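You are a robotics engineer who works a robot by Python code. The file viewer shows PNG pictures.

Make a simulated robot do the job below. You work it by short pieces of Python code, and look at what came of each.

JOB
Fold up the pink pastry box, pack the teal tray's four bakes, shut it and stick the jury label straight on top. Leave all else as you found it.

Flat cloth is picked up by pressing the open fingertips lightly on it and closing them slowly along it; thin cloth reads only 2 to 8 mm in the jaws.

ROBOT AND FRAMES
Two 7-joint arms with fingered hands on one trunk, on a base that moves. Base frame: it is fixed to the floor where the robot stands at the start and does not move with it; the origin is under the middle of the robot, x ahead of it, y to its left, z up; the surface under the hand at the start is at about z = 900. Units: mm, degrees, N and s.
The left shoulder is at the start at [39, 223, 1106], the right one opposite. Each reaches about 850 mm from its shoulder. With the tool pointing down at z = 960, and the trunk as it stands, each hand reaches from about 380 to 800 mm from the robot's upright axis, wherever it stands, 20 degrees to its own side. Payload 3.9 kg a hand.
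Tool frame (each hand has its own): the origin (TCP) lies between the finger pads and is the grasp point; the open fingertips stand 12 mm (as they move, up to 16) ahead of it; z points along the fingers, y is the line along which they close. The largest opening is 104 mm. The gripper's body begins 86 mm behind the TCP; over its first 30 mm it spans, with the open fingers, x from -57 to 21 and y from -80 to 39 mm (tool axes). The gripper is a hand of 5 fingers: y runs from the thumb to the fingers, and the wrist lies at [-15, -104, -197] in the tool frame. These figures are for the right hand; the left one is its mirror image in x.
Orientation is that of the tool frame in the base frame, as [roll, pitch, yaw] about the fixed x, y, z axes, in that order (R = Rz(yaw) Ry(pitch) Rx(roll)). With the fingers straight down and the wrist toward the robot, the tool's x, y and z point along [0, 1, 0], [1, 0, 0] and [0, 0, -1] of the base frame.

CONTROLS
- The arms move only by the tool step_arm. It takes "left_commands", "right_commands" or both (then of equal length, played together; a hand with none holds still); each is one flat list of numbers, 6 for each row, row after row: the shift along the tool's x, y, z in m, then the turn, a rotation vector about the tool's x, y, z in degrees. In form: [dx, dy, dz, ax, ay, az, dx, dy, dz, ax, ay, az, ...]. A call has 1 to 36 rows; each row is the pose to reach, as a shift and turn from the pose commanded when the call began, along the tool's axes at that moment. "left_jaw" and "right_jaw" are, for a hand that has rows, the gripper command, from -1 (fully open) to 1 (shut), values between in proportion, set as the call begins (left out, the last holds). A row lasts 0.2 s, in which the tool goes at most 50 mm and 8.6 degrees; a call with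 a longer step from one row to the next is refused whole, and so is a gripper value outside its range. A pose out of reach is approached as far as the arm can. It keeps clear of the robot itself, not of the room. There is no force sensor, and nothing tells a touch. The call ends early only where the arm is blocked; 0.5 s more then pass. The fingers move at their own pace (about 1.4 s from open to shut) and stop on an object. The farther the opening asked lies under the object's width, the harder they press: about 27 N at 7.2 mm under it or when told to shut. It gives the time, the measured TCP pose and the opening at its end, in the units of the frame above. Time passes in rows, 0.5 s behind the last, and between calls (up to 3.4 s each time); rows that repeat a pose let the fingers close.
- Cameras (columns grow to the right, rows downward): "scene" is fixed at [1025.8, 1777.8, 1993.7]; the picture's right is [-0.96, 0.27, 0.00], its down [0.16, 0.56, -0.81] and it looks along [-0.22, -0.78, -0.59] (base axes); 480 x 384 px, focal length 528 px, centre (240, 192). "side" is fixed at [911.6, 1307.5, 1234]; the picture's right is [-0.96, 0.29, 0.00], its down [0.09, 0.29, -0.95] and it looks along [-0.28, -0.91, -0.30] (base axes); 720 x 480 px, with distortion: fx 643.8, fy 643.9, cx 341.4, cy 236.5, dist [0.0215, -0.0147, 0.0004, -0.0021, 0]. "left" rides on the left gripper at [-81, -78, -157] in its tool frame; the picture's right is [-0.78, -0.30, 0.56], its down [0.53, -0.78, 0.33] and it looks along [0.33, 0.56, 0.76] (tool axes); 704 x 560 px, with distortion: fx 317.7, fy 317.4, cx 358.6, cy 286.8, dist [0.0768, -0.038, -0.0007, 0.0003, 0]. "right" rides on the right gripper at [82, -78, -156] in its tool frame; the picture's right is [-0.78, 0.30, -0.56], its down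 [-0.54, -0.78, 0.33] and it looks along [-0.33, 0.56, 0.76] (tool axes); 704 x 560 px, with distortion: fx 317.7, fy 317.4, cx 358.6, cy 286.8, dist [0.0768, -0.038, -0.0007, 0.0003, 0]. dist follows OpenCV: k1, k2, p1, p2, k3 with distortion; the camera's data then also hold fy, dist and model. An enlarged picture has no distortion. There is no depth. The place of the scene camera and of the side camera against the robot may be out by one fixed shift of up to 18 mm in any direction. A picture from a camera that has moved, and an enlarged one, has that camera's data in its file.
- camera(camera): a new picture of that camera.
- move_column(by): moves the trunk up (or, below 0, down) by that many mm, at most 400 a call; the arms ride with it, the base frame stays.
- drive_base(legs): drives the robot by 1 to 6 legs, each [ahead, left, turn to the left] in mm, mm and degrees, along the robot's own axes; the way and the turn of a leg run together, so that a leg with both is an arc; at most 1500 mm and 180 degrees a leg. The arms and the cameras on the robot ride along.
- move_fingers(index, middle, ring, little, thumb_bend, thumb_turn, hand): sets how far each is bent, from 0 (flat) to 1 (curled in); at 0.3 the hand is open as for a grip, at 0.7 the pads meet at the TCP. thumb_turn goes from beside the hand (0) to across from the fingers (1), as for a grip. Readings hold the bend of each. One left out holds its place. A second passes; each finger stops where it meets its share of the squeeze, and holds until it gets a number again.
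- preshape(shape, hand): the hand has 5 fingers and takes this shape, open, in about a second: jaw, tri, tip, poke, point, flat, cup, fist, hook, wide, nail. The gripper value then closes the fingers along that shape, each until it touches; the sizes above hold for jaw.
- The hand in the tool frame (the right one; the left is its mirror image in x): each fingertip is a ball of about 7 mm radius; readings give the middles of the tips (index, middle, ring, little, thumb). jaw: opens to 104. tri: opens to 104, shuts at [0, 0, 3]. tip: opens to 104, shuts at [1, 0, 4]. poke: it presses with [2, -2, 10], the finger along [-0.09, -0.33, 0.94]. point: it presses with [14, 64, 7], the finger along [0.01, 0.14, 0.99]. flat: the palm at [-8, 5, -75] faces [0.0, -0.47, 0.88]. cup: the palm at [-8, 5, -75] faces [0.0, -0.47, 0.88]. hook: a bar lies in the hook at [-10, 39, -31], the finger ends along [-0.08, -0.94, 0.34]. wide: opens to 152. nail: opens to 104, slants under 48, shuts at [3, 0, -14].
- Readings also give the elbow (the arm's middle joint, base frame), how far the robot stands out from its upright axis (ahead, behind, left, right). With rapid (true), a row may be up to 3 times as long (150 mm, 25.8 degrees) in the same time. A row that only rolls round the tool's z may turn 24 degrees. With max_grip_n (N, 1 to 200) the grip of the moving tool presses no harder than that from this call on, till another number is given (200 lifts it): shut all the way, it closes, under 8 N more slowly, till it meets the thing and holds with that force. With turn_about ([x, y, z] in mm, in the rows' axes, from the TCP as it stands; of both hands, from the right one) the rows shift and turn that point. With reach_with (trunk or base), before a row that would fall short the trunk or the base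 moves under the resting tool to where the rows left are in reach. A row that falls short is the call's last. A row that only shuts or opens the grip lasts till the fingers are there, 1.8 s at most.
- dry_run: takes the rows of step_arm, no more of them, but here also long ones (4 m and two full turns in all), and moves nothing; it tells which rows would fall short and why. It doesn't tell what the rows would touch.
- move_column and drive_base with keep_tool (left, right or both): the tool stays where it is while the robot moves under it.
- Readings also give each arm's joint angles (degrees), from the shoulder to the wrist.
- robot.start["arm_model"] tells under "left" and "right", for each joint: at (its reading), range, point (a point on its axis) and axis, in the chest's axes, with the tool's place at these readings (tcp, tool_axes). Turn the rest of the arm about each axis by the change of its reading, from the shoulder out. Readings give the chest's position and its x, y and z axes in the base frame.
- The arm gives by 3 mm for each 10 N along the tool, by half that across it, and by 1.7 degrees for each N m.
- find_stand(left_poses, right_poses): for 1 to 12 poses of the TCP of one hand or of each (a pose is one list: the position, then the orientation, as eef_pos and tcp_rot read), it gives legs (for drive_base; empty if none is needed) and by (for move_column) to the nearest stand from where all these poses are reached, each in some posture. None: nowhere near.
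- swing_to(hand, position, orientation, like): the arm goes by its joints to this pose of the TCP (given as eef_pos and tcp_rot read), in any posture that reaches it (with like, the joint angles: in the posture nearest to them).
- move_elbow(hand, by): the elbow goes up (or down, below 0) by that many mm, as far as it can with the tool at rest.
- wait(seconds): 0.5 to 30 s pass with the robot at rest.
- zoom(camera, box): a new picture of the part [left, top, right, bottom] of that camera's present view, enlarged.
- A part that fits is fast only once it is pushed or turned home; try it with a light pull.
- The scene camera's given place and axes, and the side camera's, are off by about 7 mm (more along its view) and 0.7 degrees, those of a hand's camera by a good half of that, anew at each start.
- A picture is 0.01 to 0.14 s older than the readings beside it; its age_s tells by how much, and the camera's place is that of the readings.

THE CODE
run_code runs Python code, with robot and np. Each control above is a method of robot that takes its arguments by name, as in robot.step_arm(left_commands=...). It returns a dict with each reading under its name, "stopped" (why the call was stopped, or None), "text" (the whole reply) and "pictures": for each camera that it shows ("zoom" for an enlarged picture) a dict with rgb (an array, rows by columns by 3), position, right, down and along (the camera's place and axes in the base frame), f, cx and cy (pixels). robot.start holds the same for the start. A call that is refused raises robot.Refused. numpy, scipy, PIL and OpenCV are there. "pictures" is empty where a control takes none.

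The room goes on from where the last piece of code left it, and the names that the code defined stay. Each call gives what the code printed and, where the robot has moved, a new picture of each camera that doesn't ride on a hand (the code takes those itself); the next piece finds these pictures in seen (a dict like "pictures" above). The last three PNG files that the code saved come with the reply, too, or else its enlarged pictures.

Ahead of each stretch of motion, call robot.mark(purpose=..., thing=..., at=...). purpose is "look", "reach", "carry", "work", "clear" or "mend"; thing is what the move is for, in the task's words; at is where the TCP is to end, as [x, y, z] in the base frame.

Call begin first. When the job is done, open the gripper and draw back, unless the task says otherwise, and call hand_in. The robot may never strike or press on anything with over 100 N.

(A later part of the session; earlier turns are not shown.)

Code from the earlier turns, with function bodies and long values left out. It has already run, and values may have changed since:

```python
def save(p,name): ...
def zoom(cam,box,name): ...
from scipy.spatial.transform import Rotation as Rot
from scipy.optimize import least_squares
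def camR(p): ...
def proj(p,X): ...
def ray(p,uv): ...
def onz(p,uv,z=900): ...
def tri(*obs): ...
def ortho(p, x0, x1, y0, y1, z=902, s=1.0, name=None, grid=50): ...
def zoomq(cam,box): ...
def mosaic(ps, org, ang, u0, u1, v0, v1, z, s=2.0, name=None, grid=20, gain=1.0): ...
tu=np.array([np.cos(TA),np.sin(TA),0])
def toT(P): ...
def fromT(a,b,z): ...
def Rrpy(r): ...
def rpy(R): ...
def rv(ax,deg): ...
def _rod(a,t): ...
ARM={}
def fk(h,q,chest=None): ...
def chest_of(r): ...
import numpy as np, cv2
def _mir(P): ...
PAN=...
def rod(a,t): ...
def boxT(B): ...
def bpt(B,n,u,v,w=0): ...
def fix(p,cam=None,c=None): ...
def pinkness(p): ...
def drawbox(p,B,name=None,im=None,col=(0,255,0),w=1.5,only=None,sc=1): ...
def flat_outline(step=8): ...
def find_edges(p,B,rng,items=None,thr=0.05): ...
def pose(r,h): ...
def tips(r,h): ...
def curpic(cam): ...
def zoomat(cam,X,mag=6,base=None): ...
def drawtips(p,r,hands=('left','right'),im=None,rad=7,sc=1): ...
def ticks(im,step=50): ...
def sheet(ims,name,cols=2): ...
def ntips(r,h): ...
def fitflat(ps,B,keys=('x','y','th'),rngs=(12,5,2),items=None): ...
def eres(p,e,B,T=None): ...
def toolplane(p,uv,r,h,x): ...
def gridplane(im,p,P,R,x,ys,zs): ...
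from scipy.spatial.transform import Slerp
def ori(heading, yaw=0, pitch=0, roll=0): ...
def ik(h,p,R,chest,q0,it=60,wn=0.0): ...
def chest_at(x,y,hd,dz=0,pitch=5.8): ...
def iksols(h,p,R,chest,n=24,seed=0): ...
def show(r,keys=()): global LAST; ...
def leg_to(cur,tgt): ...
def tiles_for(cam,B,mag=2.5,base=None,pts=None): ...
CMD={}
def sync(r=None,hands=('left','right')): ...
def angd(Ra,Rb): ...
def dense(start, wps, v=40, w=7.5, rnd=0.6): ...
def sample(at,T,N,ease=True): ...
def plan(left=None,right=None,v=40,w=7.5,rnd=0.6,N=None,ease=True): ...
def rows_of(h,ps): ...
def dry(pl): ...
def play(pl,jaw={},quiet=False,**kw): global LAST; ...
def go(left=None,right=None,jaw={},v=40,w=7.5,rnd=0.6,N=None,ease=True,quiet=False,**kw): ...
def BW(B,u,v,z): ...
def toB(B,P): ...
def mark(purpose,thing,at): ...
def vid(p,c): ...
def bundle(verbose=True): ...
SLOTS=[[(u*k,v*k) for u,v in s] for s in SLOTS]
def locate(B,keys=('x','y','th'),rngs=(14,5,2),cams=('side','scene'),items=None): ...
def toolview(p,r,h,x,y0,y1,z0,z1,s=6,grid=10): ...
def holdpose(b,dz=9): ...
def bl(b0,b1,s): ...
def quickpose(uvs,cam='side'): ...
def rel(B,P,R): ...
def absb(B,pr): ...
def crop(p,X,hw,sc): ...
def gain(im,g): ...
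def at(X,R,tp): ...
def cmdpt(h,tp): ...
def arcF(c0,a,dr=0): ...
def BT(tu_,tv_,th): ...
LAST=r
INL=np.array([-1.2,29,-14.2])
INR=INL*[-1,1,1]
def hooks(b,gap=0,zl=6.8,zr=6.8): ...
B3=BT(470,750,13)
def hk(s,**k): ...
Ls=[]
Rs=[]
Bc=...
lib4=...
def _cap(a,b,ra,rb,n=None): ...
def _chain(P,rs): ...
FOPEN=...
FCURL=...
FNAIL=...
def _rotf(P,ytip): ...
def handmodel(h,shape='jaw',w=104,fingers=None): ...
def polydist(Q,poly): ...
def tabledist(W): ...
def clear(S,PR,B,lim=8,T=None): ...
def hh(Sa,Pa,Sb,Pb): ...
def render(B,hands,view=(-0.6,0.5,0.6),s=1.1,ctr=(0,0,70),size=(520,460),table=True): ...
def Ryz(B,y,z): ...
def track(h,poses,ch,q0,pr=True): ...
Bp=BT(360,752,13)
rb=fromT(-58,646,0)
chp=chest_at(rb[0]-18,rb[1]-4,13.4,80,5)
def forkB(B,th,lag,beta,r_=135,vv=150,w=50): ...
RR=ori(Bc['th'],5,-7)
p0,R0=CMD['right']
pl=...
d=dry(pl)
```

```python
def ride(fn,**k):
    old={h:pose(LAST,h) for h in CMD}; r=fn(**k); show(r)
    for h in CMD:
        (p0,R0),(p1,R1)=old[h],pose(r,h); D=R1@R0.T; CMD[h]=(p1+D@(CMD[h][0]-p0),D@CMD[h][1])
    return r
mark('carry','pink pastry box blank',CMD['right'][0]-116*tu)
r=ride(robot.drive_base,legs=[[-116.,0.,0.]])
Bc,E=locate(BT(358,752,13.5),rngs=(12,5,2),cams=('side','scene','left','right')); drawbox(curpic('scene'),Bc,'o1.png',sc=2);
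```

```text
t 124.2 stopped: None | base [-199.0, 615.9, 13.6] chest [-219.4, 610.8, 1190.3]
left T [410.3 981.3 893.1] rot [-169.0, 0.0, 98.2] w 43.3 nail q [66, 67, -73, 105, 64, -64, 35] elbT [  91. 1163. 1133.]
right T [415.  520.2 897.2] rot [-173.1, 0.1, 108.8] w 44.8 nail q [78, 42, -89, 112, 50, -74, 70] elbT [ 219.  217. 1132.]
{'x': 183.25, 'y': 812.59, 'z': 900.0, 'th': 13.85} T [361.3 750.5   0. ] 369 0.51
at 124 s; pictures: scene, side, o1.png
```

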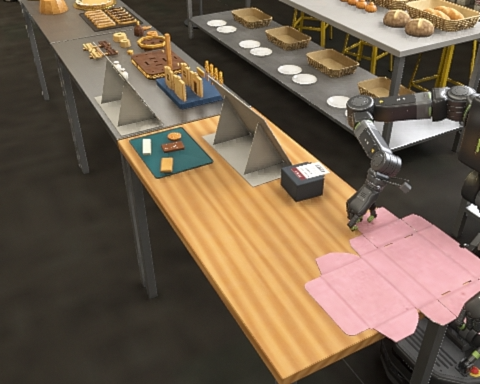

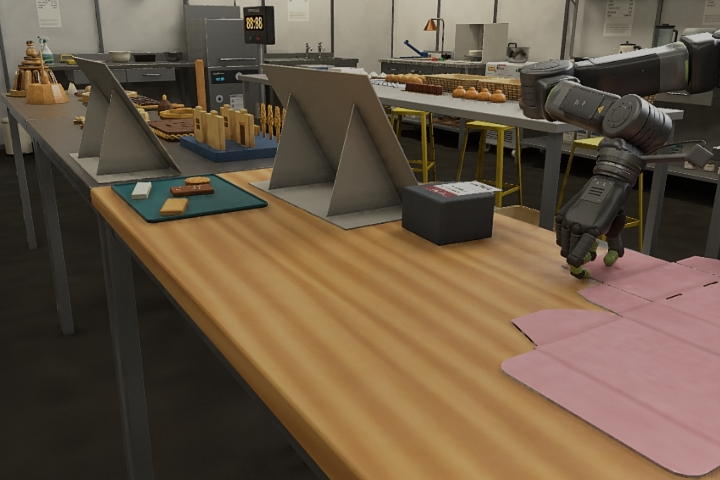

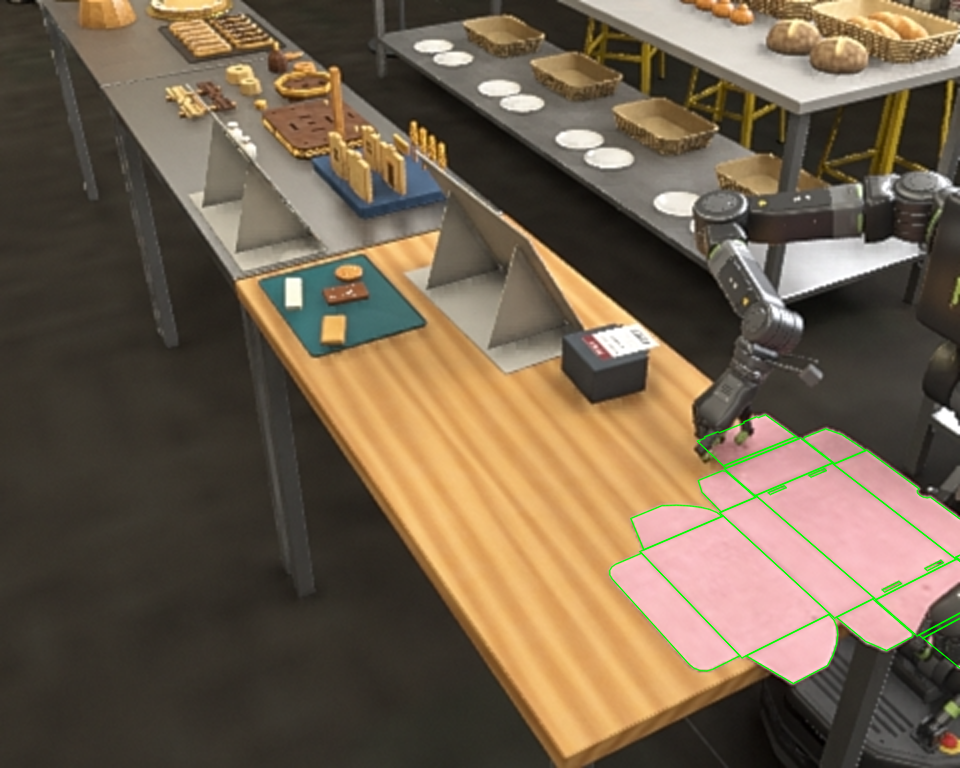

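```python
def place(S,R,B,panel,X,side=-1,parts=('index','middle','ring','little'),tp=(0,0,0),gap=0,also=()):
    # put tool point tp over flat point X of the panel, shifted along the normal until the given parts just touch face 'side' (-1 outer, +1 inner)
    T=boxT(B); Rp,t=T[panel]; P=Rp@np.array([X[0],X[1],0])+t-R@np.asarray(tp,float); n=Rp[:,2]*side
    A=np.vstack([S[k] for k in parts]); L=(A[:,:3]@R.T+P-t)@Rp
    d=polydist(L[:,:2],PAN[panel][3])
    for k in also: d=np.minimum(d,polydist(L[:,:2],PAN[k][3]))
    m=d<A[:,3]; need=np.sqrt(A[m,3]**2-d[m]**2)+1.5-L[m,2]*side
    return P+n*(need.max()+gap),R
SRh=handmodel('right','tip',80); SLf=handmodel('left','jaw',28)
HoldB=(BW(Bc,2,-5,9.5),ori(Bc['th'],25,0.5))
def fork(th,vv,gap=0,rr=238):
    lag=np.interp(th,[0,110],[10,-25]); b=np.radians(np.interp(th,[0,110],[15,-20])); t2=np.radians(th+lag)
    e2=np.array([np.cos(t2),0,np.sin(t2)]); n2=np.array([-np.sin(t2),0,np.cos(t2)])
    R=Ryz(Bc,-n2,np.array([0,-np.cos(b),0])+e2*np.sin(b))@rv([1,0,0],6)
    return place(SLf,R,dict(Bc,B=th),'lfL',(rr,vv),tp=(-6,21,6),gap=gap,also=('lid',))
fk_=[(0,143,10),(0,143,0),(8,140,0),(18,128,0),(30,126,0),(45,126,0),(60,126,0),(75,126,0),(90,126,0),(105,126,0),(115,126,0)]
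for a in fk_:
    P=fork(*a); b=dict(Bc,B=a[0]); print(a,toB(Bc,P[0]),clear(SLf,P,b),clear(SRh,HoldB,b),hh(SLf,P,SRh,HoldB))
P0=fork(0,143,10); pre=(P0[0]+BW(Bc,0,60,0)-BW(Bc,0,0,0),P0[1])
p0,R0=CMD['left']; mid=Slerp([0,1],Rot.from_matrix([R0,P0[1]]))(0.55).as_matrix(); print(angd(R0,P0[1]))
wl=[(p0+BW(Bc,22,8,25)-BW(Bc,0,0,0),R0),(BW(Bc,175,255,70),mid),pre,P0+(20,)]
pl=plan(left=wl); So=handmodel('left','jaw',60)
for P in pl['left']: print(toB(Bc,P[0]).round(),clear(So,P,Bc))
dry(plan(left=wl+[fork(*a) for a in fk_[1:]]))
sheet([render(dict(Bc,B=th),[(SLf,fork(th,vv)),(SRh,HoldB)],view=v,ctr=(60,100,90),s=0.8) for th,vv in ((0,143),(105,126)) for v in ((-0.7,0.3,0.5),(0.5,0.8,0.35))],'o1.png')
```

```text
(0, 143, 10) [226.7 149.3   1.4] {'middle/table': 6.3, 'ring/table': 0.0} {'index/base': -6.5, 'thumb/base': -6.5, 'index/table': -3.5, 'thumb/table': -3.5} (178.5, 'little', 'index')
(0, 143, 0) [226.7 149.3  11.4] {'index/lfL': -0.0, 'middle/lfL': 3.2, 'ring/lfL': 5.8, 'middle/table': 6.3, 'ring/table': 0.0} {'index/base': -6.5, 'thumb/base': -6.5, 'index/table': -3.5, 'thumb/table': -3.5} (177.2, 'little', 'index')
(8, 140, 0) [224.9 146.7  32.5] {'index/lfL': -0.0, 'middle/lfL': 2.5, 'ring/lfL': 4.4, 'little/lfL': 5.5, 'middle/table': 7.9, 'ring/table': 1.0} {'index/base': -6.5, 'thumb/base': -6.5, 'index/table': -3.5, 'thumb/table': -3.5} (176.2, 'little', 'index')
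(18, 128, 0) [218.5 135.1  58.3] {'ring/lid': 6.7, 'index/lfL': 0.0, 'middle/lfL': 1.5, 'ring/lfL': 2.6, 'little/lfL': 2.3} {'index/base': -6.5, 'thumb/base': -6.5, 'index/table': -3.5, 'thumb/table': -3.5} (169.4, 'little', 'index')
(30, 126, 0) [205.6 133.6  86.3] {'index/lid': 7.9, 'ring/lid': 6.2, 'index/lfL': 1.3, 'middle/lfL': 1.7, 'ring/lfL': 1.6, 'little/lfL': 0.0} {'index/base': -6.5, 'thumb/base': -6.5, 'index/table': -3.5, 'thumb/table': -3.5} (168.4, 'little', 'index')
(45, 126, 0) [183.6 134.1 115.1] {'index/lfL': 5.4, 'middle/lfL': 4.4, 'ring/lfL': 2.9, 'little/lfL': 0.0} {'index/base': -6.5, 'thumb/base': -6.5, 'index/table': -3.5, 'thumb/table': -3.5} (165.6, 'little', 'index')
(60, 126, 0) [154.9 134.6 138.6] {'middle/lfL': 6.7, 'ring/lfL': 3.8, 'little/lfL': -0.0} {'index/base': -6.5, 'thumb/base': -6.5, 'index/table': -3.5, 'thumb/table': -3.5} (153.8, 'ring', 'index')
(75, 126, 0) [120.6 135.  155. ] {'ring/lfL': 4.2, 'little/lfL': 0.0, 'thumb/lfL': 7.3} {'index/base': -6.5, 'thumb/base': -6.5, 'index/table': -3.5, 'thumb/table': -3.5} (138.7, 'ring', 'index')
(90, 126, 0) [ 82.2 135.3 162.9] {'ring/lfL': 4.2, 'little/lfL': -0.0, 'thumb/lfL': 2.4} {'index/base': -6.5, 'thumb/base': -6.5, 'index/table': -3.5, 'thumb/table': -3.5} (125.3, 'ring', 'index')
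(105, 126, 0) [ 42.  135.6 161.1] {'ring/lfL': 3.6, 'little/lfL': -0.0, 'thumb/lfL': -2.8} {'index/base': -6.5, 'thumb/base': -6.5, 'middle/lid': 4.1, 'ring/lid': 6.6, 'palm/lid': 5.3, 'index/table': -3.5, 'thumb/table': -3.5} (115.3, 'ring', 'palm')
(115, 126, 0) [ 15.1 135.7 153.2] {'ring/lfL': 3.2, 'little/lfL': -0.0, 'thumb/lfL': -4.5} {'index/base': -6.5, 'thumb/base': -6.5, 'index/B': 7.4, 'middle/B': 1.0, 'ring/B': 2.4, 'little/B': 4.9, 'index/lid': -1.2, 'middle/lid': -10.2, 'ring/lid': -10.5, 'little/lid': -7.2, 'palm/lid': -12.9, 'index/table': -3.5, 'thumb/table': -3.5} (109.9, 'index', 'palm')
125.87371606108303
[ 61. 232.   2.] {'thumb/IL': -7.3}
[ 77. 237.  19.] {}
[ 89. 240.  25.] {}
[ 99. 242.  31.] {}
[110. 243.  36.] {}
[120. 245.  41.] {}
[130. 247.  47.] {}
[141. 249.  52.] {}
[151. 251.  58.] {}
[162. 253.  63.] {}
[172. 254.  68.] {}
[180. 251.  64.] {}
[186. 245.  55.] {}
[193. 239.  46.] {}
[200. 233.  37.] {}
[206. 227.  29.] {}
[213. 222.  20.] {}
[219. 216.  11.] {}
[225. 208.   4.] {}
[227. 193.   1.] {}
[227. 173.   1.] {}
[227. 156.   1.] {'ring/table': 5.3}
[227. 149.   1.] {'index/table': 6.8, 'middle/table': 3.3, 'ring/table': -1.1}
DRY left hand would fall short: row 13, 14, 15, 16, 17, 18, 19, 20 (row 13: joint 4 at its end (1 is at the shoulder); short by 7.0 mm and 4.0 degrees; another posture of the arm reaches the last pose; with reach_with the robot looks for a place from which the rows are in reach)
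left fingertips at the last pose, as now bent (base frame): [[192.0, 965.0, 1059.0], [155.0, 995.0, 1062.0], [149.0, 1008.0, 1050.0], [146.0, 1017.0, 1041.0], [134.0, 958.0, 1061.0]]
at 124 s; pictures: scene, side, o1.png
```

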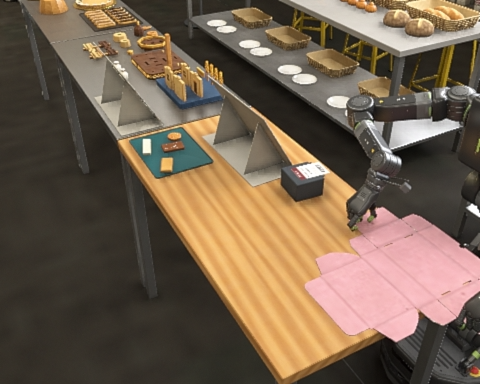

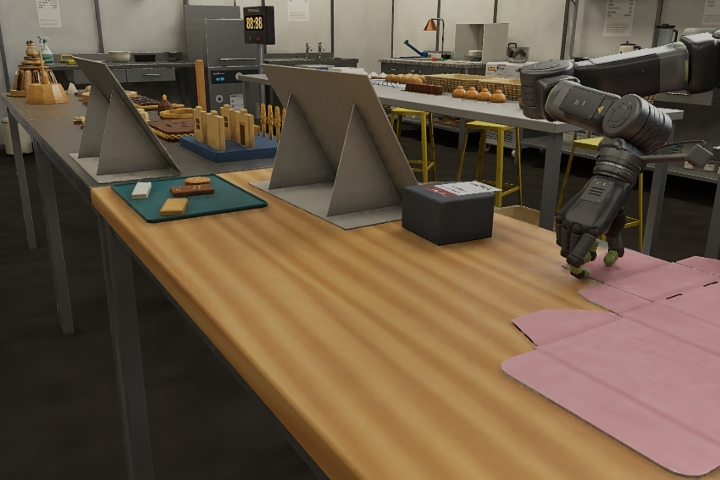

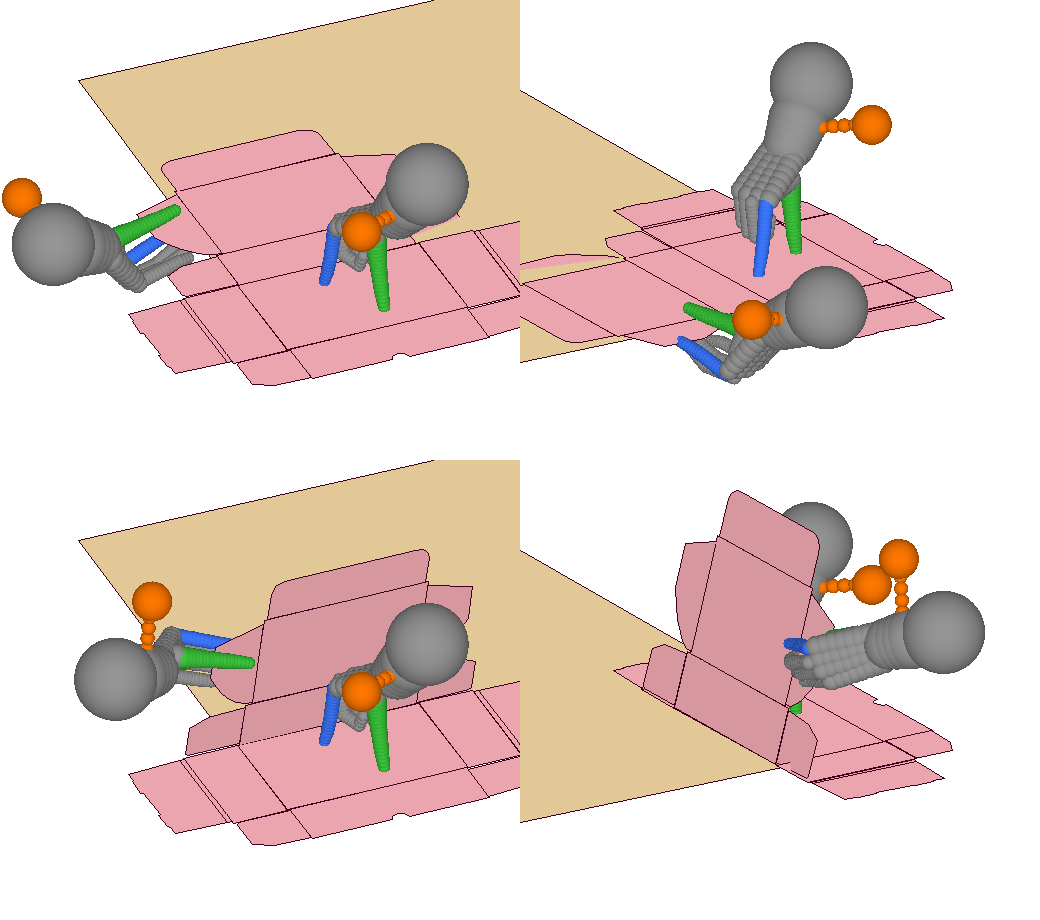

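```python
def dB(u,v,z,B=None): B=B or Bc; return BW(B,u,v,z)-BW(B,0,0,0)
def fork(th,vv,gap=0,rr=238):
    lag=np.interp(th,[0,110],[15,-8]); b=np.radians(np.interp(th,[0,40,110],[25,5,-15])); t2=np.radians(th+lag)
    e2=np.array([np.cos(t2),0,np.sin(t2)]); n2=np.array([-np.sin(t2),0,np.cos(t2)])
    R=Ryz(Bc,-n2,np.array([0,-np.cos(b),0])+e2*np.sin(b))@rv([1,0,0],3)
    return place(SLf,R,dict(Bc,B=th),'lfL',(rr,vv),tp=(-6,23,6),gap=gap,also=('lid',))
SLf=handmodel('left','jaw',32)
HoldB=(BW(Bc,2,-15,9.5),ori(Bc['th'],25,0.5))
fk_=[(0,156,9),(0,156,0),(8,152,0),(18,134,0),(30,126,0),(45,124,0),(60,124,0),(75,124,0),(90,124,0),(105,124,0)]
for a in fk_:
    P=fork(*a); b=dict(Bc,B=a[0]); print(a,toB(Bc,P[0]),clear(SLf,P,b))
P0=fork(0,156,9); pre=(P0[0]+dB(-18,45,0),P0[1])
p0,R0=CMD['left']; mid=Slerp([0,1],Rot.from_matrix([R0,P0[1]]))(0.7).as_matrix(); print(angd(R0,P0[1]))
wl=[(BW(Bc,135,238,70),Slerp([0,1],Rot.from_matrix([R0,P0[1]]))(0.25).as_matrix()),(BW(Bc,190,222,55),mid),pre,P0+(20,)]
up=(p0+dB(8,0,35),R0)
old=CMD['left']; CMD['left']=up
pl=plan(left=wl); CMD['left']=old
for P in pl['left']: print(toB(Bc,P[0]).round(),clear(SLf,P,Bc,10))
dry(plan(left=[up]+wl+[fork(*a) for a in fk_[1:]]));
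```

```text
(0, 156, 9) [223.9 160.    3.5] {'ring/table': 7.4}
(0, 156, 0) [223.9 160.   12.5] {'index/lfL': -0.0, 'middle/lfL': 4.3, 'ring/table': 7.4}
(8, 152, 0) [221.8 156.6  33.1] {'index/lfL': -0.0, 'middle/lfL': 4.0, 'ring/lfL': 7.4, 'ring/table': 6.0}
(18, 134, 0) [215.1 139.3  58.3] {'index/lfL': 0.0, 'middle/lfL': 3.4, 'ring/lfL': 6.5, 'little/lfL': 7.2}
(30, 126, 0) [201.3 132.   86.6] {'index/lid': 7.0, 'ring/lid': 7.3, 'index/lfL': 0.0, 'middle/lfL': 2.7, 'ring/lfL': 5.1, 'little/lfL': 4.4}
(45, 124, 0) [176.  130.8 117. ] {'index/lid': 5.4, 'middle/lid': 7.4, 'ring/lid': 6.8, 'index/lfL': -0.0, 'middle/lfL': 1.8, 'ring/lfL': 3.4, 'little/lfL': 1.1}
(60, 124, 0) [144.9 131.3 138.9] {'index/lid': 6.6, 'index/lfL': 1.7, 'middle/lfL': 2.7, 'ring/lfL': 3.3, 'little/lfL': -0.0}
(75, 124, 0) [109.6 131.7 152.4] {'index/lfL': 4.2, 'middle/lfL': 4.2, 'ring/lfL': 3.9, 'little/lfL': -0.0}
(90, 124, 0) [ 71.6 132.1 156.9] {'index/lfL': 6.6, 'middle/lfL': 5.6, 'ring/lfL': 4.4, 'little/lfL': 0.0}
(105, 124, 0) [ 33.1 132.4 151.9] {'middle/lfL': 6.8, 'ring/lfL': 4.6, 'little/lfL': 0.0}
130.46539184638462
[ 66. 230.  31.] {}
[ 81. 232.  40.] {}
[ 98. 234.  49.] {}
[114. 236.  58.] {}
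[130. 237.  67.] {}
[140. 237.  69.] {}
[147. 235.  67.] {}
[154. 233.  65.] {}
[160. 231.  63.] {}
[167. 229.  61.] {}
[174. 227.  59.] {}
[181. 225.  57.] {}
[187. 223.  55.] {}
[192. 220.  49.] {}
[195. 217.  39.] {}
[198. 214.  30.] {}
[201. 210.  20.] {}
[204. 207.  11.] {}
[208. 199.   4.] {}
[215. 182.   3.] {'index/lfL': 9.1}
[222. 166.   3.] {'index/lfL': 9.0}
[224. 160.   3.] {'index/lfL': 9.0, 'ring/table': 7.4}
DRY every row is in reach
left fingertips at the last pose, as now bent (base frame): [[209.0, 968.0, 1061.0], [170.0, 996.0, 1055.0], [166.0, 1008.0, 1041.0], [165.0, 1016.0, 1031.0], [151.0, 958.0, 1054.0]]
at 124 s; pictures: scene, side
```

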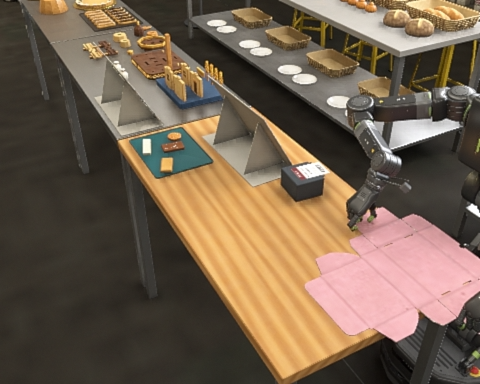

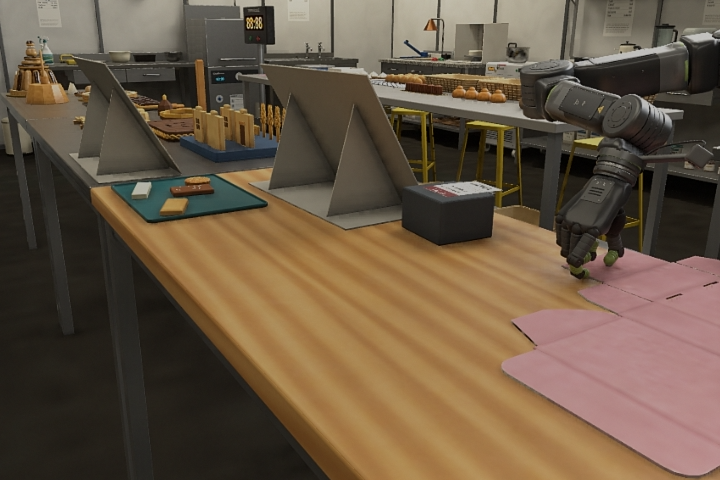

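```python
mark('reach','back wall and lid of the box',P0[0])
pR,RR0=CMD['right']
r=go(left=[up],right=[(pR+dB(8,0,48),RR0)],quiet=True)
r=robot.preshape(shape='jaw',hand='left'); LAST=r
J=lambda w:1-w/52
plr=plan(right=[(HoldB[0]+[0,0,35],HoldB[1]),(HoldB[0]+[0,0,10],HoldB[1],20),HoldB+(5,)],left=wl)
r=play(plr,jaw={'left':J(32),'right':J(84)}); print(r['left_fingertips'],r['right_fingertips'])
print(toB(Bc,tips(r,'left')),toB(Bc,tips(r,'right'))[[0,4]])
p=zoomat('scene',pose(r,'left')[0],4); q=curpic('left')
sheet([drawbox(p,Bc,im=drawtips(p,r)),drawbox(q,Bc,im=drawtips(q,r))],'o1.png')
```

```text
left rows 2 meas-cmd T [0.4 1.9 1.7] ang 0.2
right rows 2 meas-cmd T [ 1.   1.2 -0.3] ang 0.14
t 131.4 stopped: None | base [-198.9, 615.9, 13.6] chest [-217.1, 611.2, 1191.4]
left T [582.1 916.7 904.7] rot [-80.5, 13.7, -140.3] w 32.1 jaw q [52, 42, -50, 50, 126, -55, 80] elbT [ 162. 1071. 1033.]
right T [365.5 738.3 914.4] rot [179.7, 0.0, 128.7] w 83.3 nail q [79, 12, -92, 106, 42, -77, 74] elbT [ 281.  372. 1118.]
>> left joints allow a turn about the tool's z of: [100.0, -20.0]
>> right joints allow a turn about the tool's z of: [120.0, -190.0]
left rows 22 meas-cmd T [-0.7  2.9  1.2] ang 0.16
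right rows 22 meas-cmd T [1.9 2.7 4.9] ang 0.25
[[-5.7, 23.0, 4.2], [11.0, 22.8, 4.0], [27.0, 24.4, 0.7], [43.2, 26.2, -12.1], [0.4, -23.9, 3.1]] [[0.0, 49.0, 4.7], [-9.4, -3.6, -47.5], [-24.4, -6.9, -55.1], [-36.0, -8.1, -61.9], [-0.6, -51.4, 3.0]]
[[236.4 160.4 -15.3]
 [221.6 153.6 -19.1]
 [206.8 149.7 -25. ]
 [188.1 154.3 -32.6]
 [217.4 161.   28. ]] [[ 48.4   8.3  10. ]
 [-42.4 -34.4  11.1]]
at 131 s; pictures: scene, side, o1.png
```

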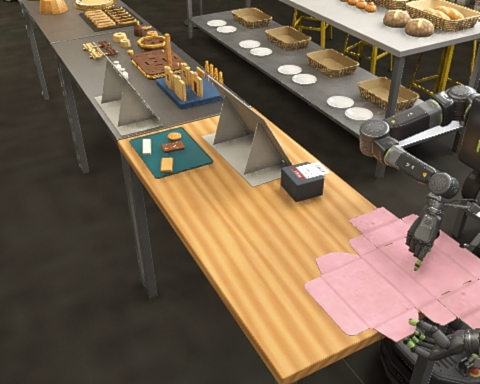

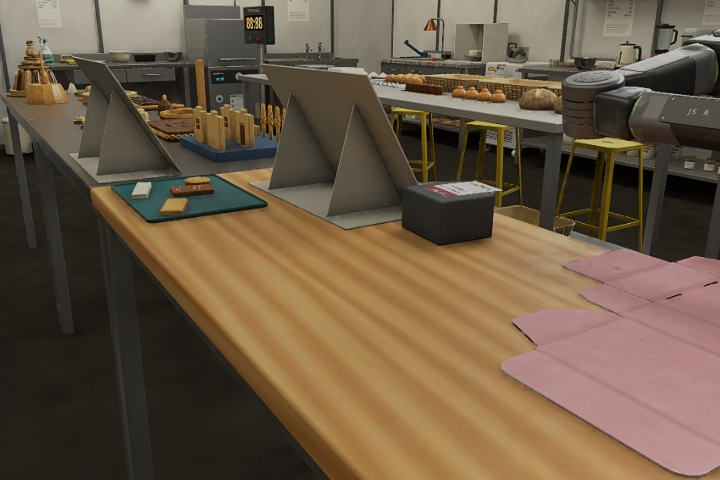

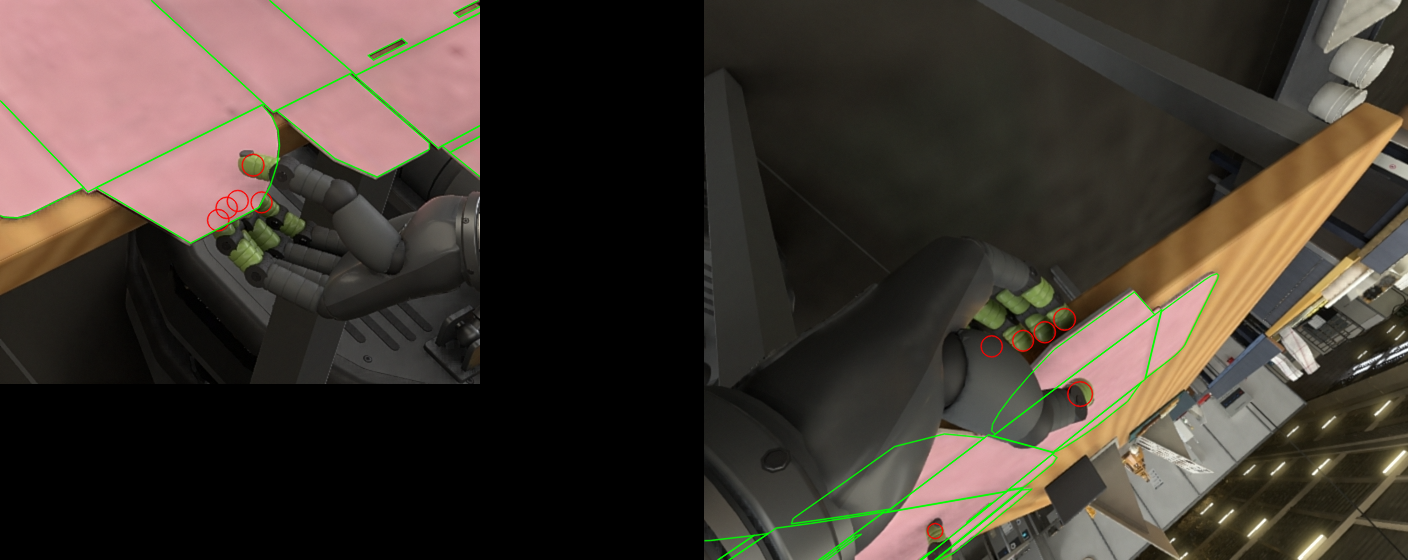

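```python
def trim(*hands,k=0.8,kr=0.4):
    for h in hands:
        p,R=pose(LAST,h); p0,R0=CMD[h]
        CMD[h]=(p0+k*(p-p0),R0@Rot.from_rotvec(kr*Rot.from_matrix(R0.T@R).as_rotvec()).as_matrix())
trim('left')
mark('work','back wall of the box',fork(105,124)[0])
r=go(left=[fork(*a)+(18,) for a in [(0,154,0),(8,151,0),(18,134,0),(30,126,0),(45,124,0)]])
Bn=dict(Bc,B=45)
def look(B,X=None,cams=('scene','left','right'),mag=2.6,name='o1.png',tipsOn=False,draw=True,g=1.0):
    ims=[]; global PICS; PICS={}
    for c in cams:
        if c in ('scene','side'):
            p=zoomat(c,BW(B,20,0,70) if X is None else X,mag if c=='scene' else max(1,mag*0.6))
            if c=='scene': q=dict(p); q.pop('raw'); q['rgb']=cv2.resize(np.asarray(p['rgb']),None,fx=1.46,fy=1.46,interpolation=cv2.INTER_CUBIC); q.update(f=p['f']*1.46,cx=p['cx']*1.46,cy=p['cy']*1.46); p=q
        else: p=curpic(c)
        PICS[c]=p; im=np.ascontiguousarray(gain(p['rgb'],g))
        if tipsOn: im=drawtips(p,LAST,im=im)
        if draw: im=drawbox(p,B,im=im,w=0)
        ims.append(im)
    sheet(ims,name,2)
look(Bn,cams=('scene','side','left','right'))
```

```text
t 133.7 stopped: None | base [-198.9, 615.9, 13.6] chest [-217.8, 610.4, 1190.8]
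left T [ 537.   885.  1016.2] rot [-82.4, 50.7, -160.0] w 32.4 jaw q [50, 48, -42, 68, 125, -56, 53] elbT [ 140. 1104. 1049.]
right T [366.6 737.9 914. ] rot [179.6, -0.2, 128.7] w 82.8 nail q [79, 12, -92, 106, 42, -77, 74] elbT [ 286.  374. 1120.]
>> left joints allow a turn about the tool's z of: [90.0, -60.0]
left rows 9 meas-cmd T [ 1.6  1.  -0.8] ang 0.44
at 134 s; pictures: scene, side, o1.png
```

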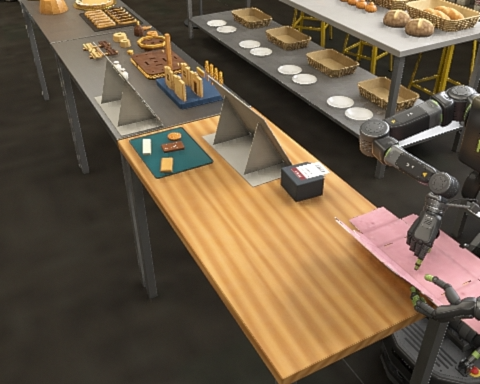

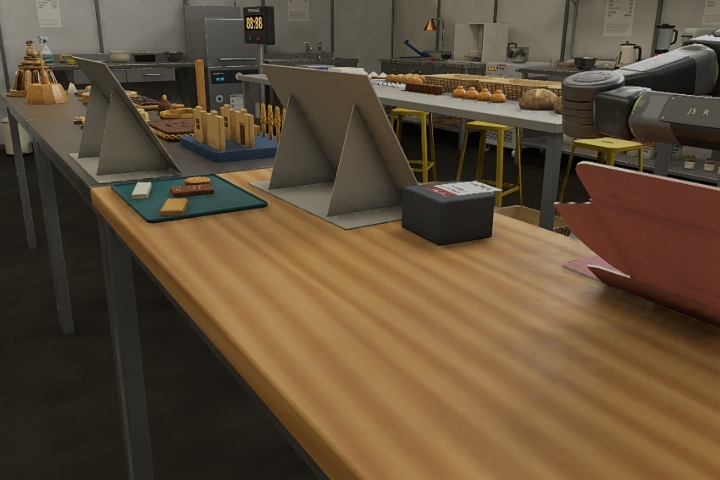

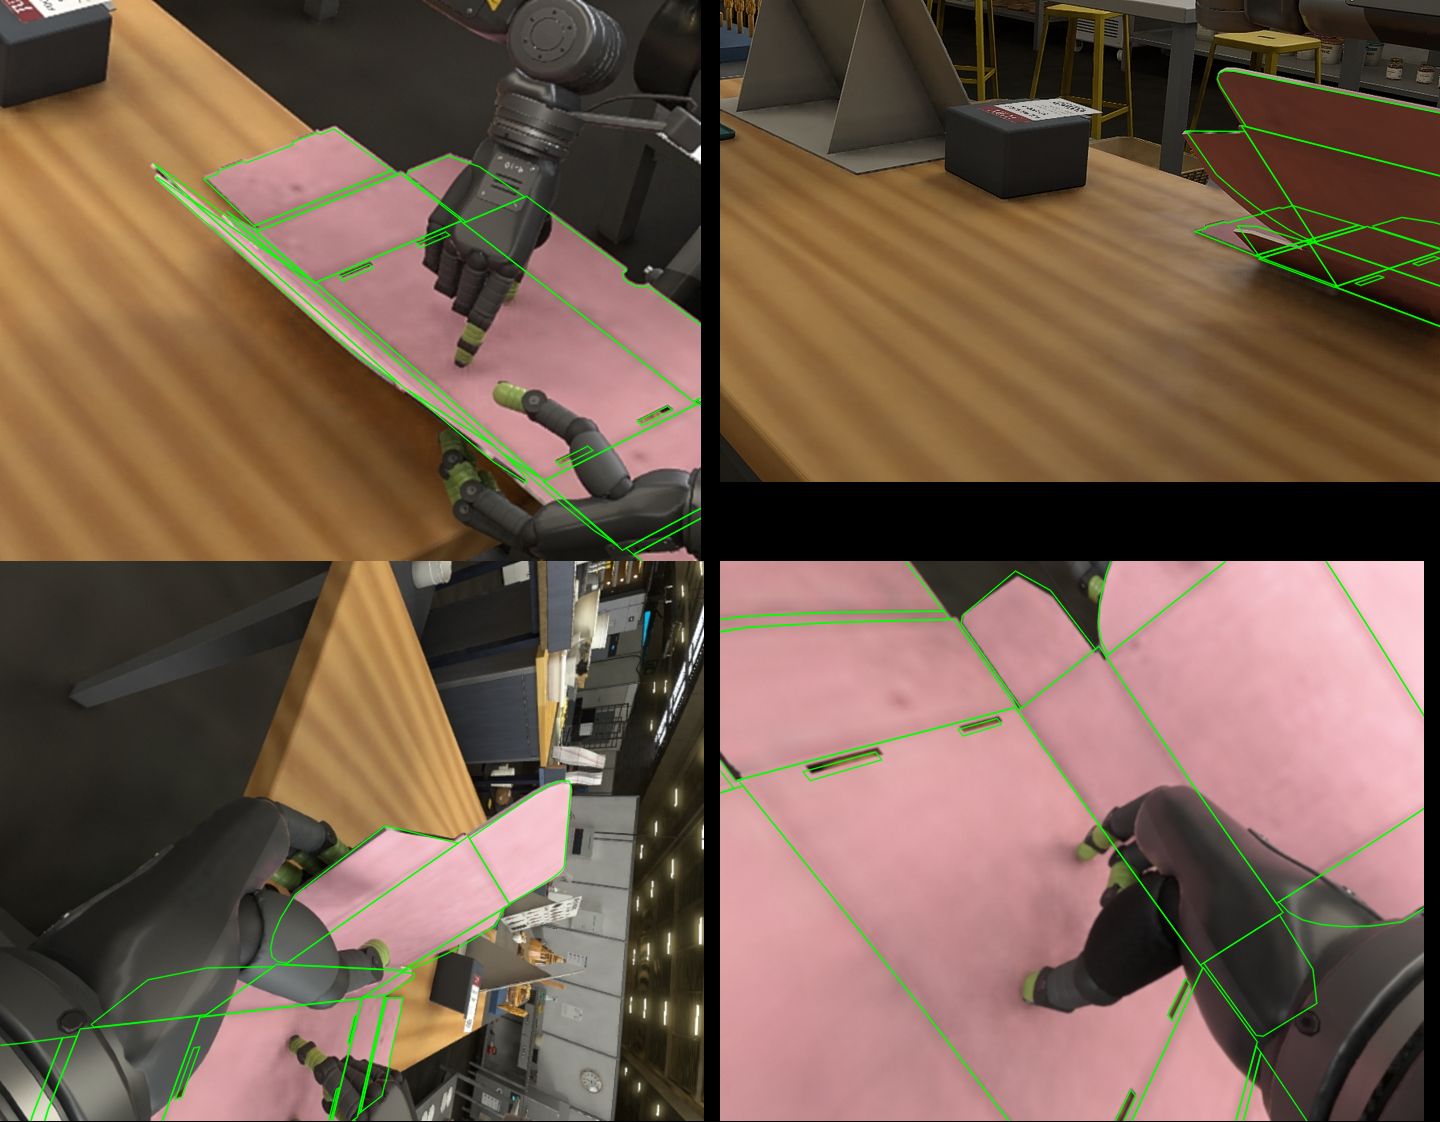

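```python
r=go(left=[fork(*a)+(22,) for a in [(60,124,0),(75,124,0),(90,124,0),(105,124,0)]])
def fitpts(B,obs,keys,prior=None):
    # obs: (pic,panel,(u,v[,w]),uv)
    def res(x):
        b=dict(B); b.update(zip(keys,x)); T=boxT(b); out=[]
        for p,n,X,uv in obs:
            W=T[n][0]@np.array(list(X)+[0]*(3-len(X)),float)+T[n][1]; out+=list((proj(p,W)-uv)*((W-p['position'])@p['along'])/p['f'])
        return np.array(out+[(xi-B.get(k,0))/(prior or {}).get(k,60) for k,xi in zip(keys,x)])
    s=least_squares(res,[B.get(k,0) for k in keys]); b=dict(B); b.update(zip(keys,map(float,s.x))); print({k:round(b[k],1) for k in keys},'res',s.fun[:2*len(obs)]); return b
def free_edges(step=7):
    out=[]; polys={n:np.array(PAN[n][3],np.float32) for n in PAN}
    for n,P in polys.items():
        for i in range(len(P)):
            a,b=P[i],P[(i+1)%len(P)]; L=np.linalg.norm(b-a)
            if L<12: continue
            d=(b-a)/L; nrm=np.array([d[1],-d[0]])
            if cv2.pointPolygonTest(P,tuple(map(float,(a+b)/2+nrm*0.8)),False)>0: nrm=-nrm
            for s in np.arange(4,L-3,step):
                x=a+d*s
                if any(cv2.pointPolygonTest(Q,tuple(map(float,x+nrm*0.5)),False)>=0 for Q in polys.values()): continue
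                out.append((n,x.astype(float),d.astype(float),nrm.astype(float)))
    for s in SLOTS:
        s=np.array(s); c=s.mean(0)
        for i in (0,2):
            a,b=s[i],s[i+1]; d=(b-a)/np.linalg.norm(b-a); nrm=np.array([0,np.sign(c[1]-a[1])])
            for t in (6,16,26): out.append(('base',a+d*t,d,nrm))
    return out
FE=free_edges(); print(len(FE))
def curhands():
    out=[]
    for h in ('left','right'):
        sh=LAST[h+'_shape']; sh=sh if sh in('jaw','tip','tri','nail') else 'tip'
        if sh=='nail' and LAST[h+'_width']>52: sh='tip'
        S=np.vstack(list(handmodel(h,sh,max(LAST[h+'_width'],0)).values())); P,R=pose(LAST,h); W=np.c_[S[:,:3]@R.T+P,S[:,3]+2]
        if h=='left': keep=np.linalg.norm(S[:,:3]-[-82,-80,-162],axis=1)>35
        else: keep=np.linalg.norm(S[:,:3]-[82,-80,-162],axis=1)>35
        pts=fk(h,LAST[h+'_joint angles'],chest_of(LAST))[2]
        out.append((h,W,keep,np.array(_cap(pts[5],pts[3],48,55,10)+_cap(pts[3],pts[1],55,55,10))))
    return out
def visible(p,W,names,T,hands):
    o=p['position']; D=W-o; L=np.linalg.norm(D,axis=1); D=D/L[:,None]; vis=np.ones(len(W),bool)
    for n,(R,t) in T.items():
        den=D@R[:,2]; s=((t-o)@R[:,2])/np.where(np.abs(den)<1e-6,1e-6,den); m=(s>0)&(s<L-2.5)&(names!=n)
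        if m.any():
            Q=((o+D[m]*s[m,None])-t)@R; vis[np.nonzero(m)[0][polydist(Q[:,:2],PAN[n][3])<2]]=False
    for h,S,keep,A in hands:
        S=np.vstack([S[keep] if p['cam']==h else S,A]); C=S[:,:3]-o; s=D@C.T; d2=(C*C).sum(1)-s*s
        vis&=~((d2<S[:,3]**2)&(s>0)&(s<L[:,None])&((C*C).sum(1)>S[:,3]**2)).any(1)
    return vis
def fitbox(B,keys,ps=None,rngs=(10,6,3,2),prior=None,pr=True):
    ps=ps or list(PICS.values()); B=dict(B); B00=dict(B); hands=curhands(); names=np.array([e[0] for e in FE]); X2=np.array([e[1] for e in FE]); D2=np.array([e[2] for e in FE]); N2=np.array([e[3] for e in FE])
    labs=[cv2.GaussianBlur(cv2.cvtColor(np.asarray(p['rgb']).astype(np.uint8),cv2.COLOR_RGB2LAB).astype(np.float32),(0,0),0.8)*np.array([0.6,1.8,1.2],np.float32) for p in ps]
    def world(T,w,idx):
        out=np.zeros((len(idx),3))
        for n in set(names[idx]): m=names[idx]==n; out[m]=np.c_[X2[idx][m],w[m]]@T[n][0].T+T[n][1]
        return out
    for rng in rngs:
        T=boxT(B); obs=[]; allidx=np.arange(len(FE))
        for p,lab in zip(ps,labs):
            Rn=np.array([T[n][0] for n in names]); W0=world(T,np.zeros(len(FE)),allidx); view=W0-p['position']; view/=np.linalg.norm(view,axis=1)[:,None]
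            cs=np.einsum('ij,ij->i',view,Rn[:,:,2]); w=-np.sign(cs)*1.5; W=world(T,w,allidx)
            vis=visible(p,W,names,T,hands)&(np.abs(cs)>0.08)
            a=proj(p,W); b=proj(p,W+np.einsum('ijk,ik->ij',Rn[:,:,:2],D2)); c=proj(p,W+np.einsum('ijk,ik->ij',Rn[:,:,:2],N2)); H,Wd=lab.shape[:2]; dep=(W-p['position'])@p['along']; o=[]
            for i in np.nonzero(vis&(dep>40))[0]:
                tg=b[i]-a[i]; ln=np.linalg.norm(tg)
                if ln<0.25*p['f']/dep[i]: continue
                tg/=ln; nn=np.array([tg[1],-tg[0]]); nn*=np.sign(nn@(c[i]-a[i])+1e-9); rr=max(rng*p['f']/dep[i],3)
                s=np.arange(-rr-2,rr+2.01,1.0); pts=a[i]+s[:,None]*nn-0.5
                if pts.min()<3 or pts[:,0].max()>Wd-4 or pts[:,1].max()>H-4: continue
                v=np.mean([cv2.remap(lab,(pts[:,0]+k*tg[0]).astype(np.float32)[None],(pts[:,1]+k*tg[1]).astype(np.float32)[None],cv2.INTER_LINEAR)[0] for k in (-2,0,2)],0)
                g=np.linalg.norm(v[2:]-v[:-2],axis=1); ain=v[np.maximum(np.arange(len(g))-1,0),1]/1.8-128; bin_=v[np.maximum(np.arange(len(g))-1,0),2]/1.2-128
                g=g*((ain>7)&(ain>bin_*0.9))*np.exp(-0.5*(s[1:-1]/rr/1.2)**2); k=np.argmax(g)
                if g[k]<6 or k==0 or k==len(g)-1: continue
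                o.append((i,w[i],a[i]+s[k+1]*nn,nn,dep[i]/p['f']))
            if o: obs.append((p,)+tuple(np.array(z) for z in zip(*o)))
        def res(x):
            b=dict(B); b.update(zip(keys,x)); T=boxT(b)
            r=np.concatenate([np.einsum('ij,ij->i',proj(p,world(T,w,i))-uv,nn)*sc for p,i,w,uv,nn,sc in obs])
            return np.concatenate([r,[(xi-B00.get(k,0))/(prior or {}).get(k,15) for k,xi in zip(keys,x)]])
        s=least_squares(res,[B.get(k,0) for k in keys],loss='cauchy',f_scale=max(0.7,rng/4)); B.update(zip(keys,map(float,s.x)))
    cnt={}
    for o in obs:
        for n in names[o[1]]: cnt[n]=cnt.get(n,0)+1
    if pr: print({k:round(B[k],1) for k in keys},'T',toT([B['x'],B['y'],0])[:2],'med',round(np.median(np.abs(s.fun)),2),{str(k):v for k,v in cnt.items()})
    return B
def redraw(B,name='o1.png',g=1.0,tipsOn=False):
    sheet([drawbox(p,B,im=drawtips(p,LAST,im=np.ascontiguousarray(gain(p['rgb'],g))) if tipsOn else np.ascontiguousarray(gain(p['rgb'],g)),w=0) for p in PICS.values()],name,2)
look(Bc,cams=('scene','side','left','right'))
Bn=fitbox(dict(Bc,B=101,lid=6),['x','y','th','B','lid','lfL']); redraw(Bn)
```

```text
t 136.1 stopped: None | base [-199.0, 615.9, 13.6] chest [-219.1, 611.9, 1189.2]
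left T [ 393.4  882.5 1052.3] rot [151.9, 74.2, 74.1] w 31.7 jaw q [10, 64, -10, 107, 134, -36, 7] elbT [  -2. 1159. 1047.]
right T [365.1 737.5 913.7] rot [179.7, -0.2, 128.7] w 83.6 nail q [79, 12, -92, 106, 42, -77, 74] elbT [ 281.  370. 1117.]
>> left joints allow a turn about the tool's z of: [120.0, -180.0]
left rows 9 meas-cmd T [ 1.  -0.9  0.4] ang 0.39
363
{'x': 180.4, 'y': 812.9, 'th': 15.4, 'B': 96.3, 'lid': 5.6, 'lfL': 2.7} T [358.6 751.5] med 0.76 {'B': 5, 'lid': 7, 'tuck': 60, 'BeL': 35, 'OL': 11, 'lfL': 24, 'BeR': 58, 'OR': 30, 'IR': 61, 'lfR': 68, 'FeR': 16, 'base': 23, 'IL': 4}
at 136 s; pictures: scene, side, o1.png
```

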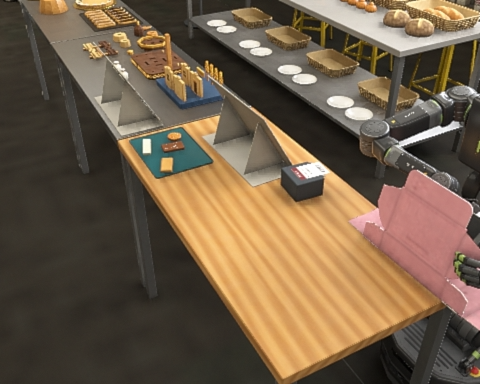

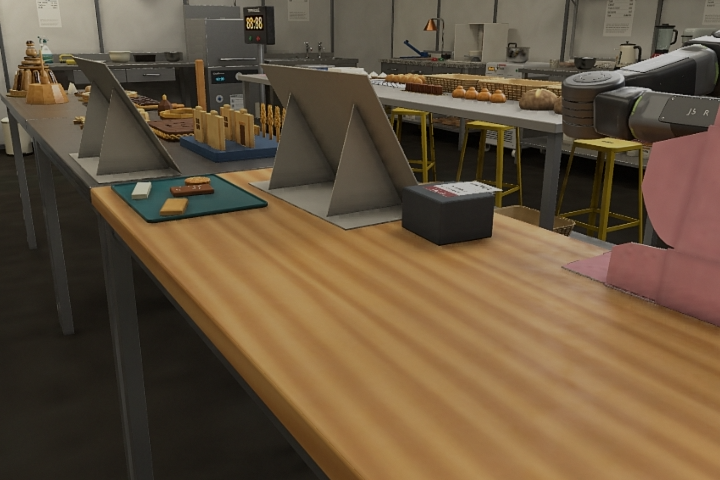

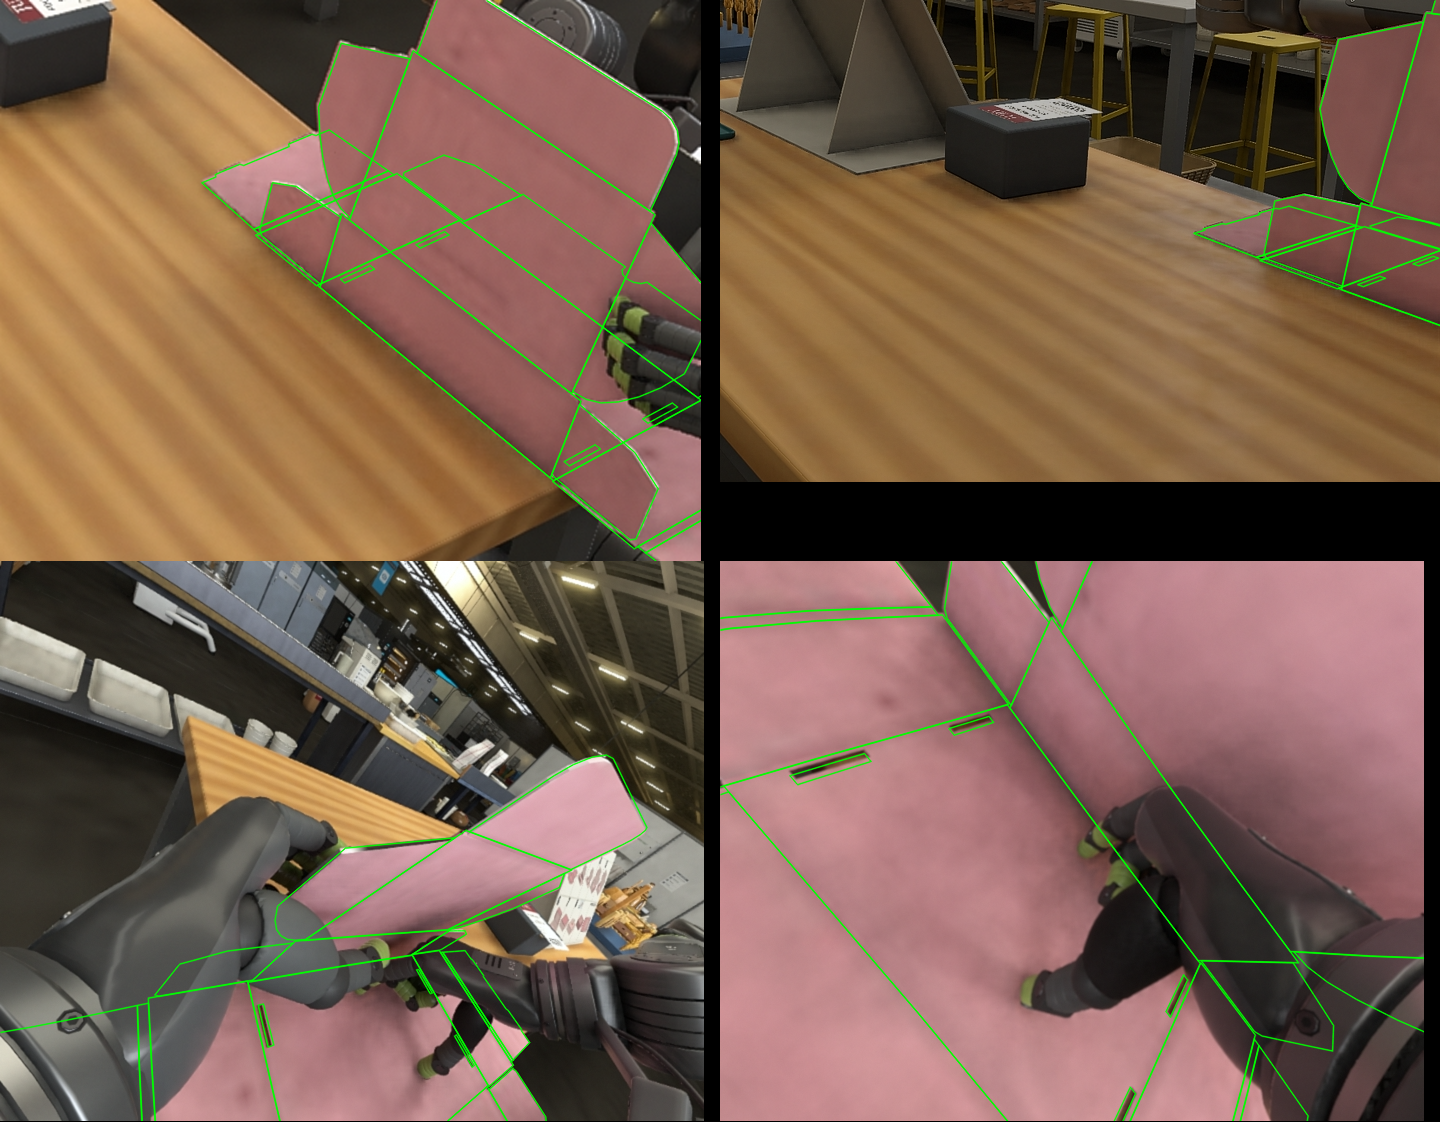

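```python
r=go(left=[fork(95,124)+(10,)],jaw={'left':-1},N=6)
look(Bn,cams=('scene','side','left','right'),draw=False)
for B_ in (85,78):
    Bt=fitbox(dict(Bn,B=B_,lid=0,lfL=0),['B','lid'],rngs=(25,12,6,3))
redraw(Bt)
```

```text
t 137.9 stopped: None | base [-199.0, 615.9, 13.6] chest [-219.1, 611.9, 1189.7]
left T [ 417.5  883.5 1055.8] rot [-176.8, 79.3, 104.2] w 99.1 jaw q [22, 64, -19, 101, 133, -40, 16] elbT [  27. 1156. 1051.]
right T [365.2 737.4 913.7] rot [179.7, -0.2, 128.7] w 84.1 nail q [79, 12, -92, 106, 42, -77, 74] elbT [ 281.  370. 1117.]
>> left joints allow a turn about the tool's z of: [110.0, -150.0]
left rows 6 meas-cmd T [-0.5 -0.1 -0.5] ang 0.23
{'B': 79.8, 'lid': 3.5} T [358.6 751.5] med 0.67 {'F': 9, 'B': 4, 'lid': 7, 'tuck': 72, 'BeL': 45, 'OL': 19, 'lfL': 21, 'BeR': 68, 'OR': 30, 'IR': 49, 'lfR': 75, 'FeR': 15, 'base': 21, 'IL': 4}
{'B': 79.8, 'lid': 3.4} T [358.6 751.5] med 0.69 {'F': 9, 'B': 4, 'lid': 7, 'tuck': 72, 'BeL': 45, 'OL': 19, 'lfL': 20, 'BeR': 68, 'OR': 30, 'IR': 49, 'lfR': 75, 'FeR': 15, 'base': 21, 'IL': 4}
at 138 s; pictures: scene, side, o1.png
```

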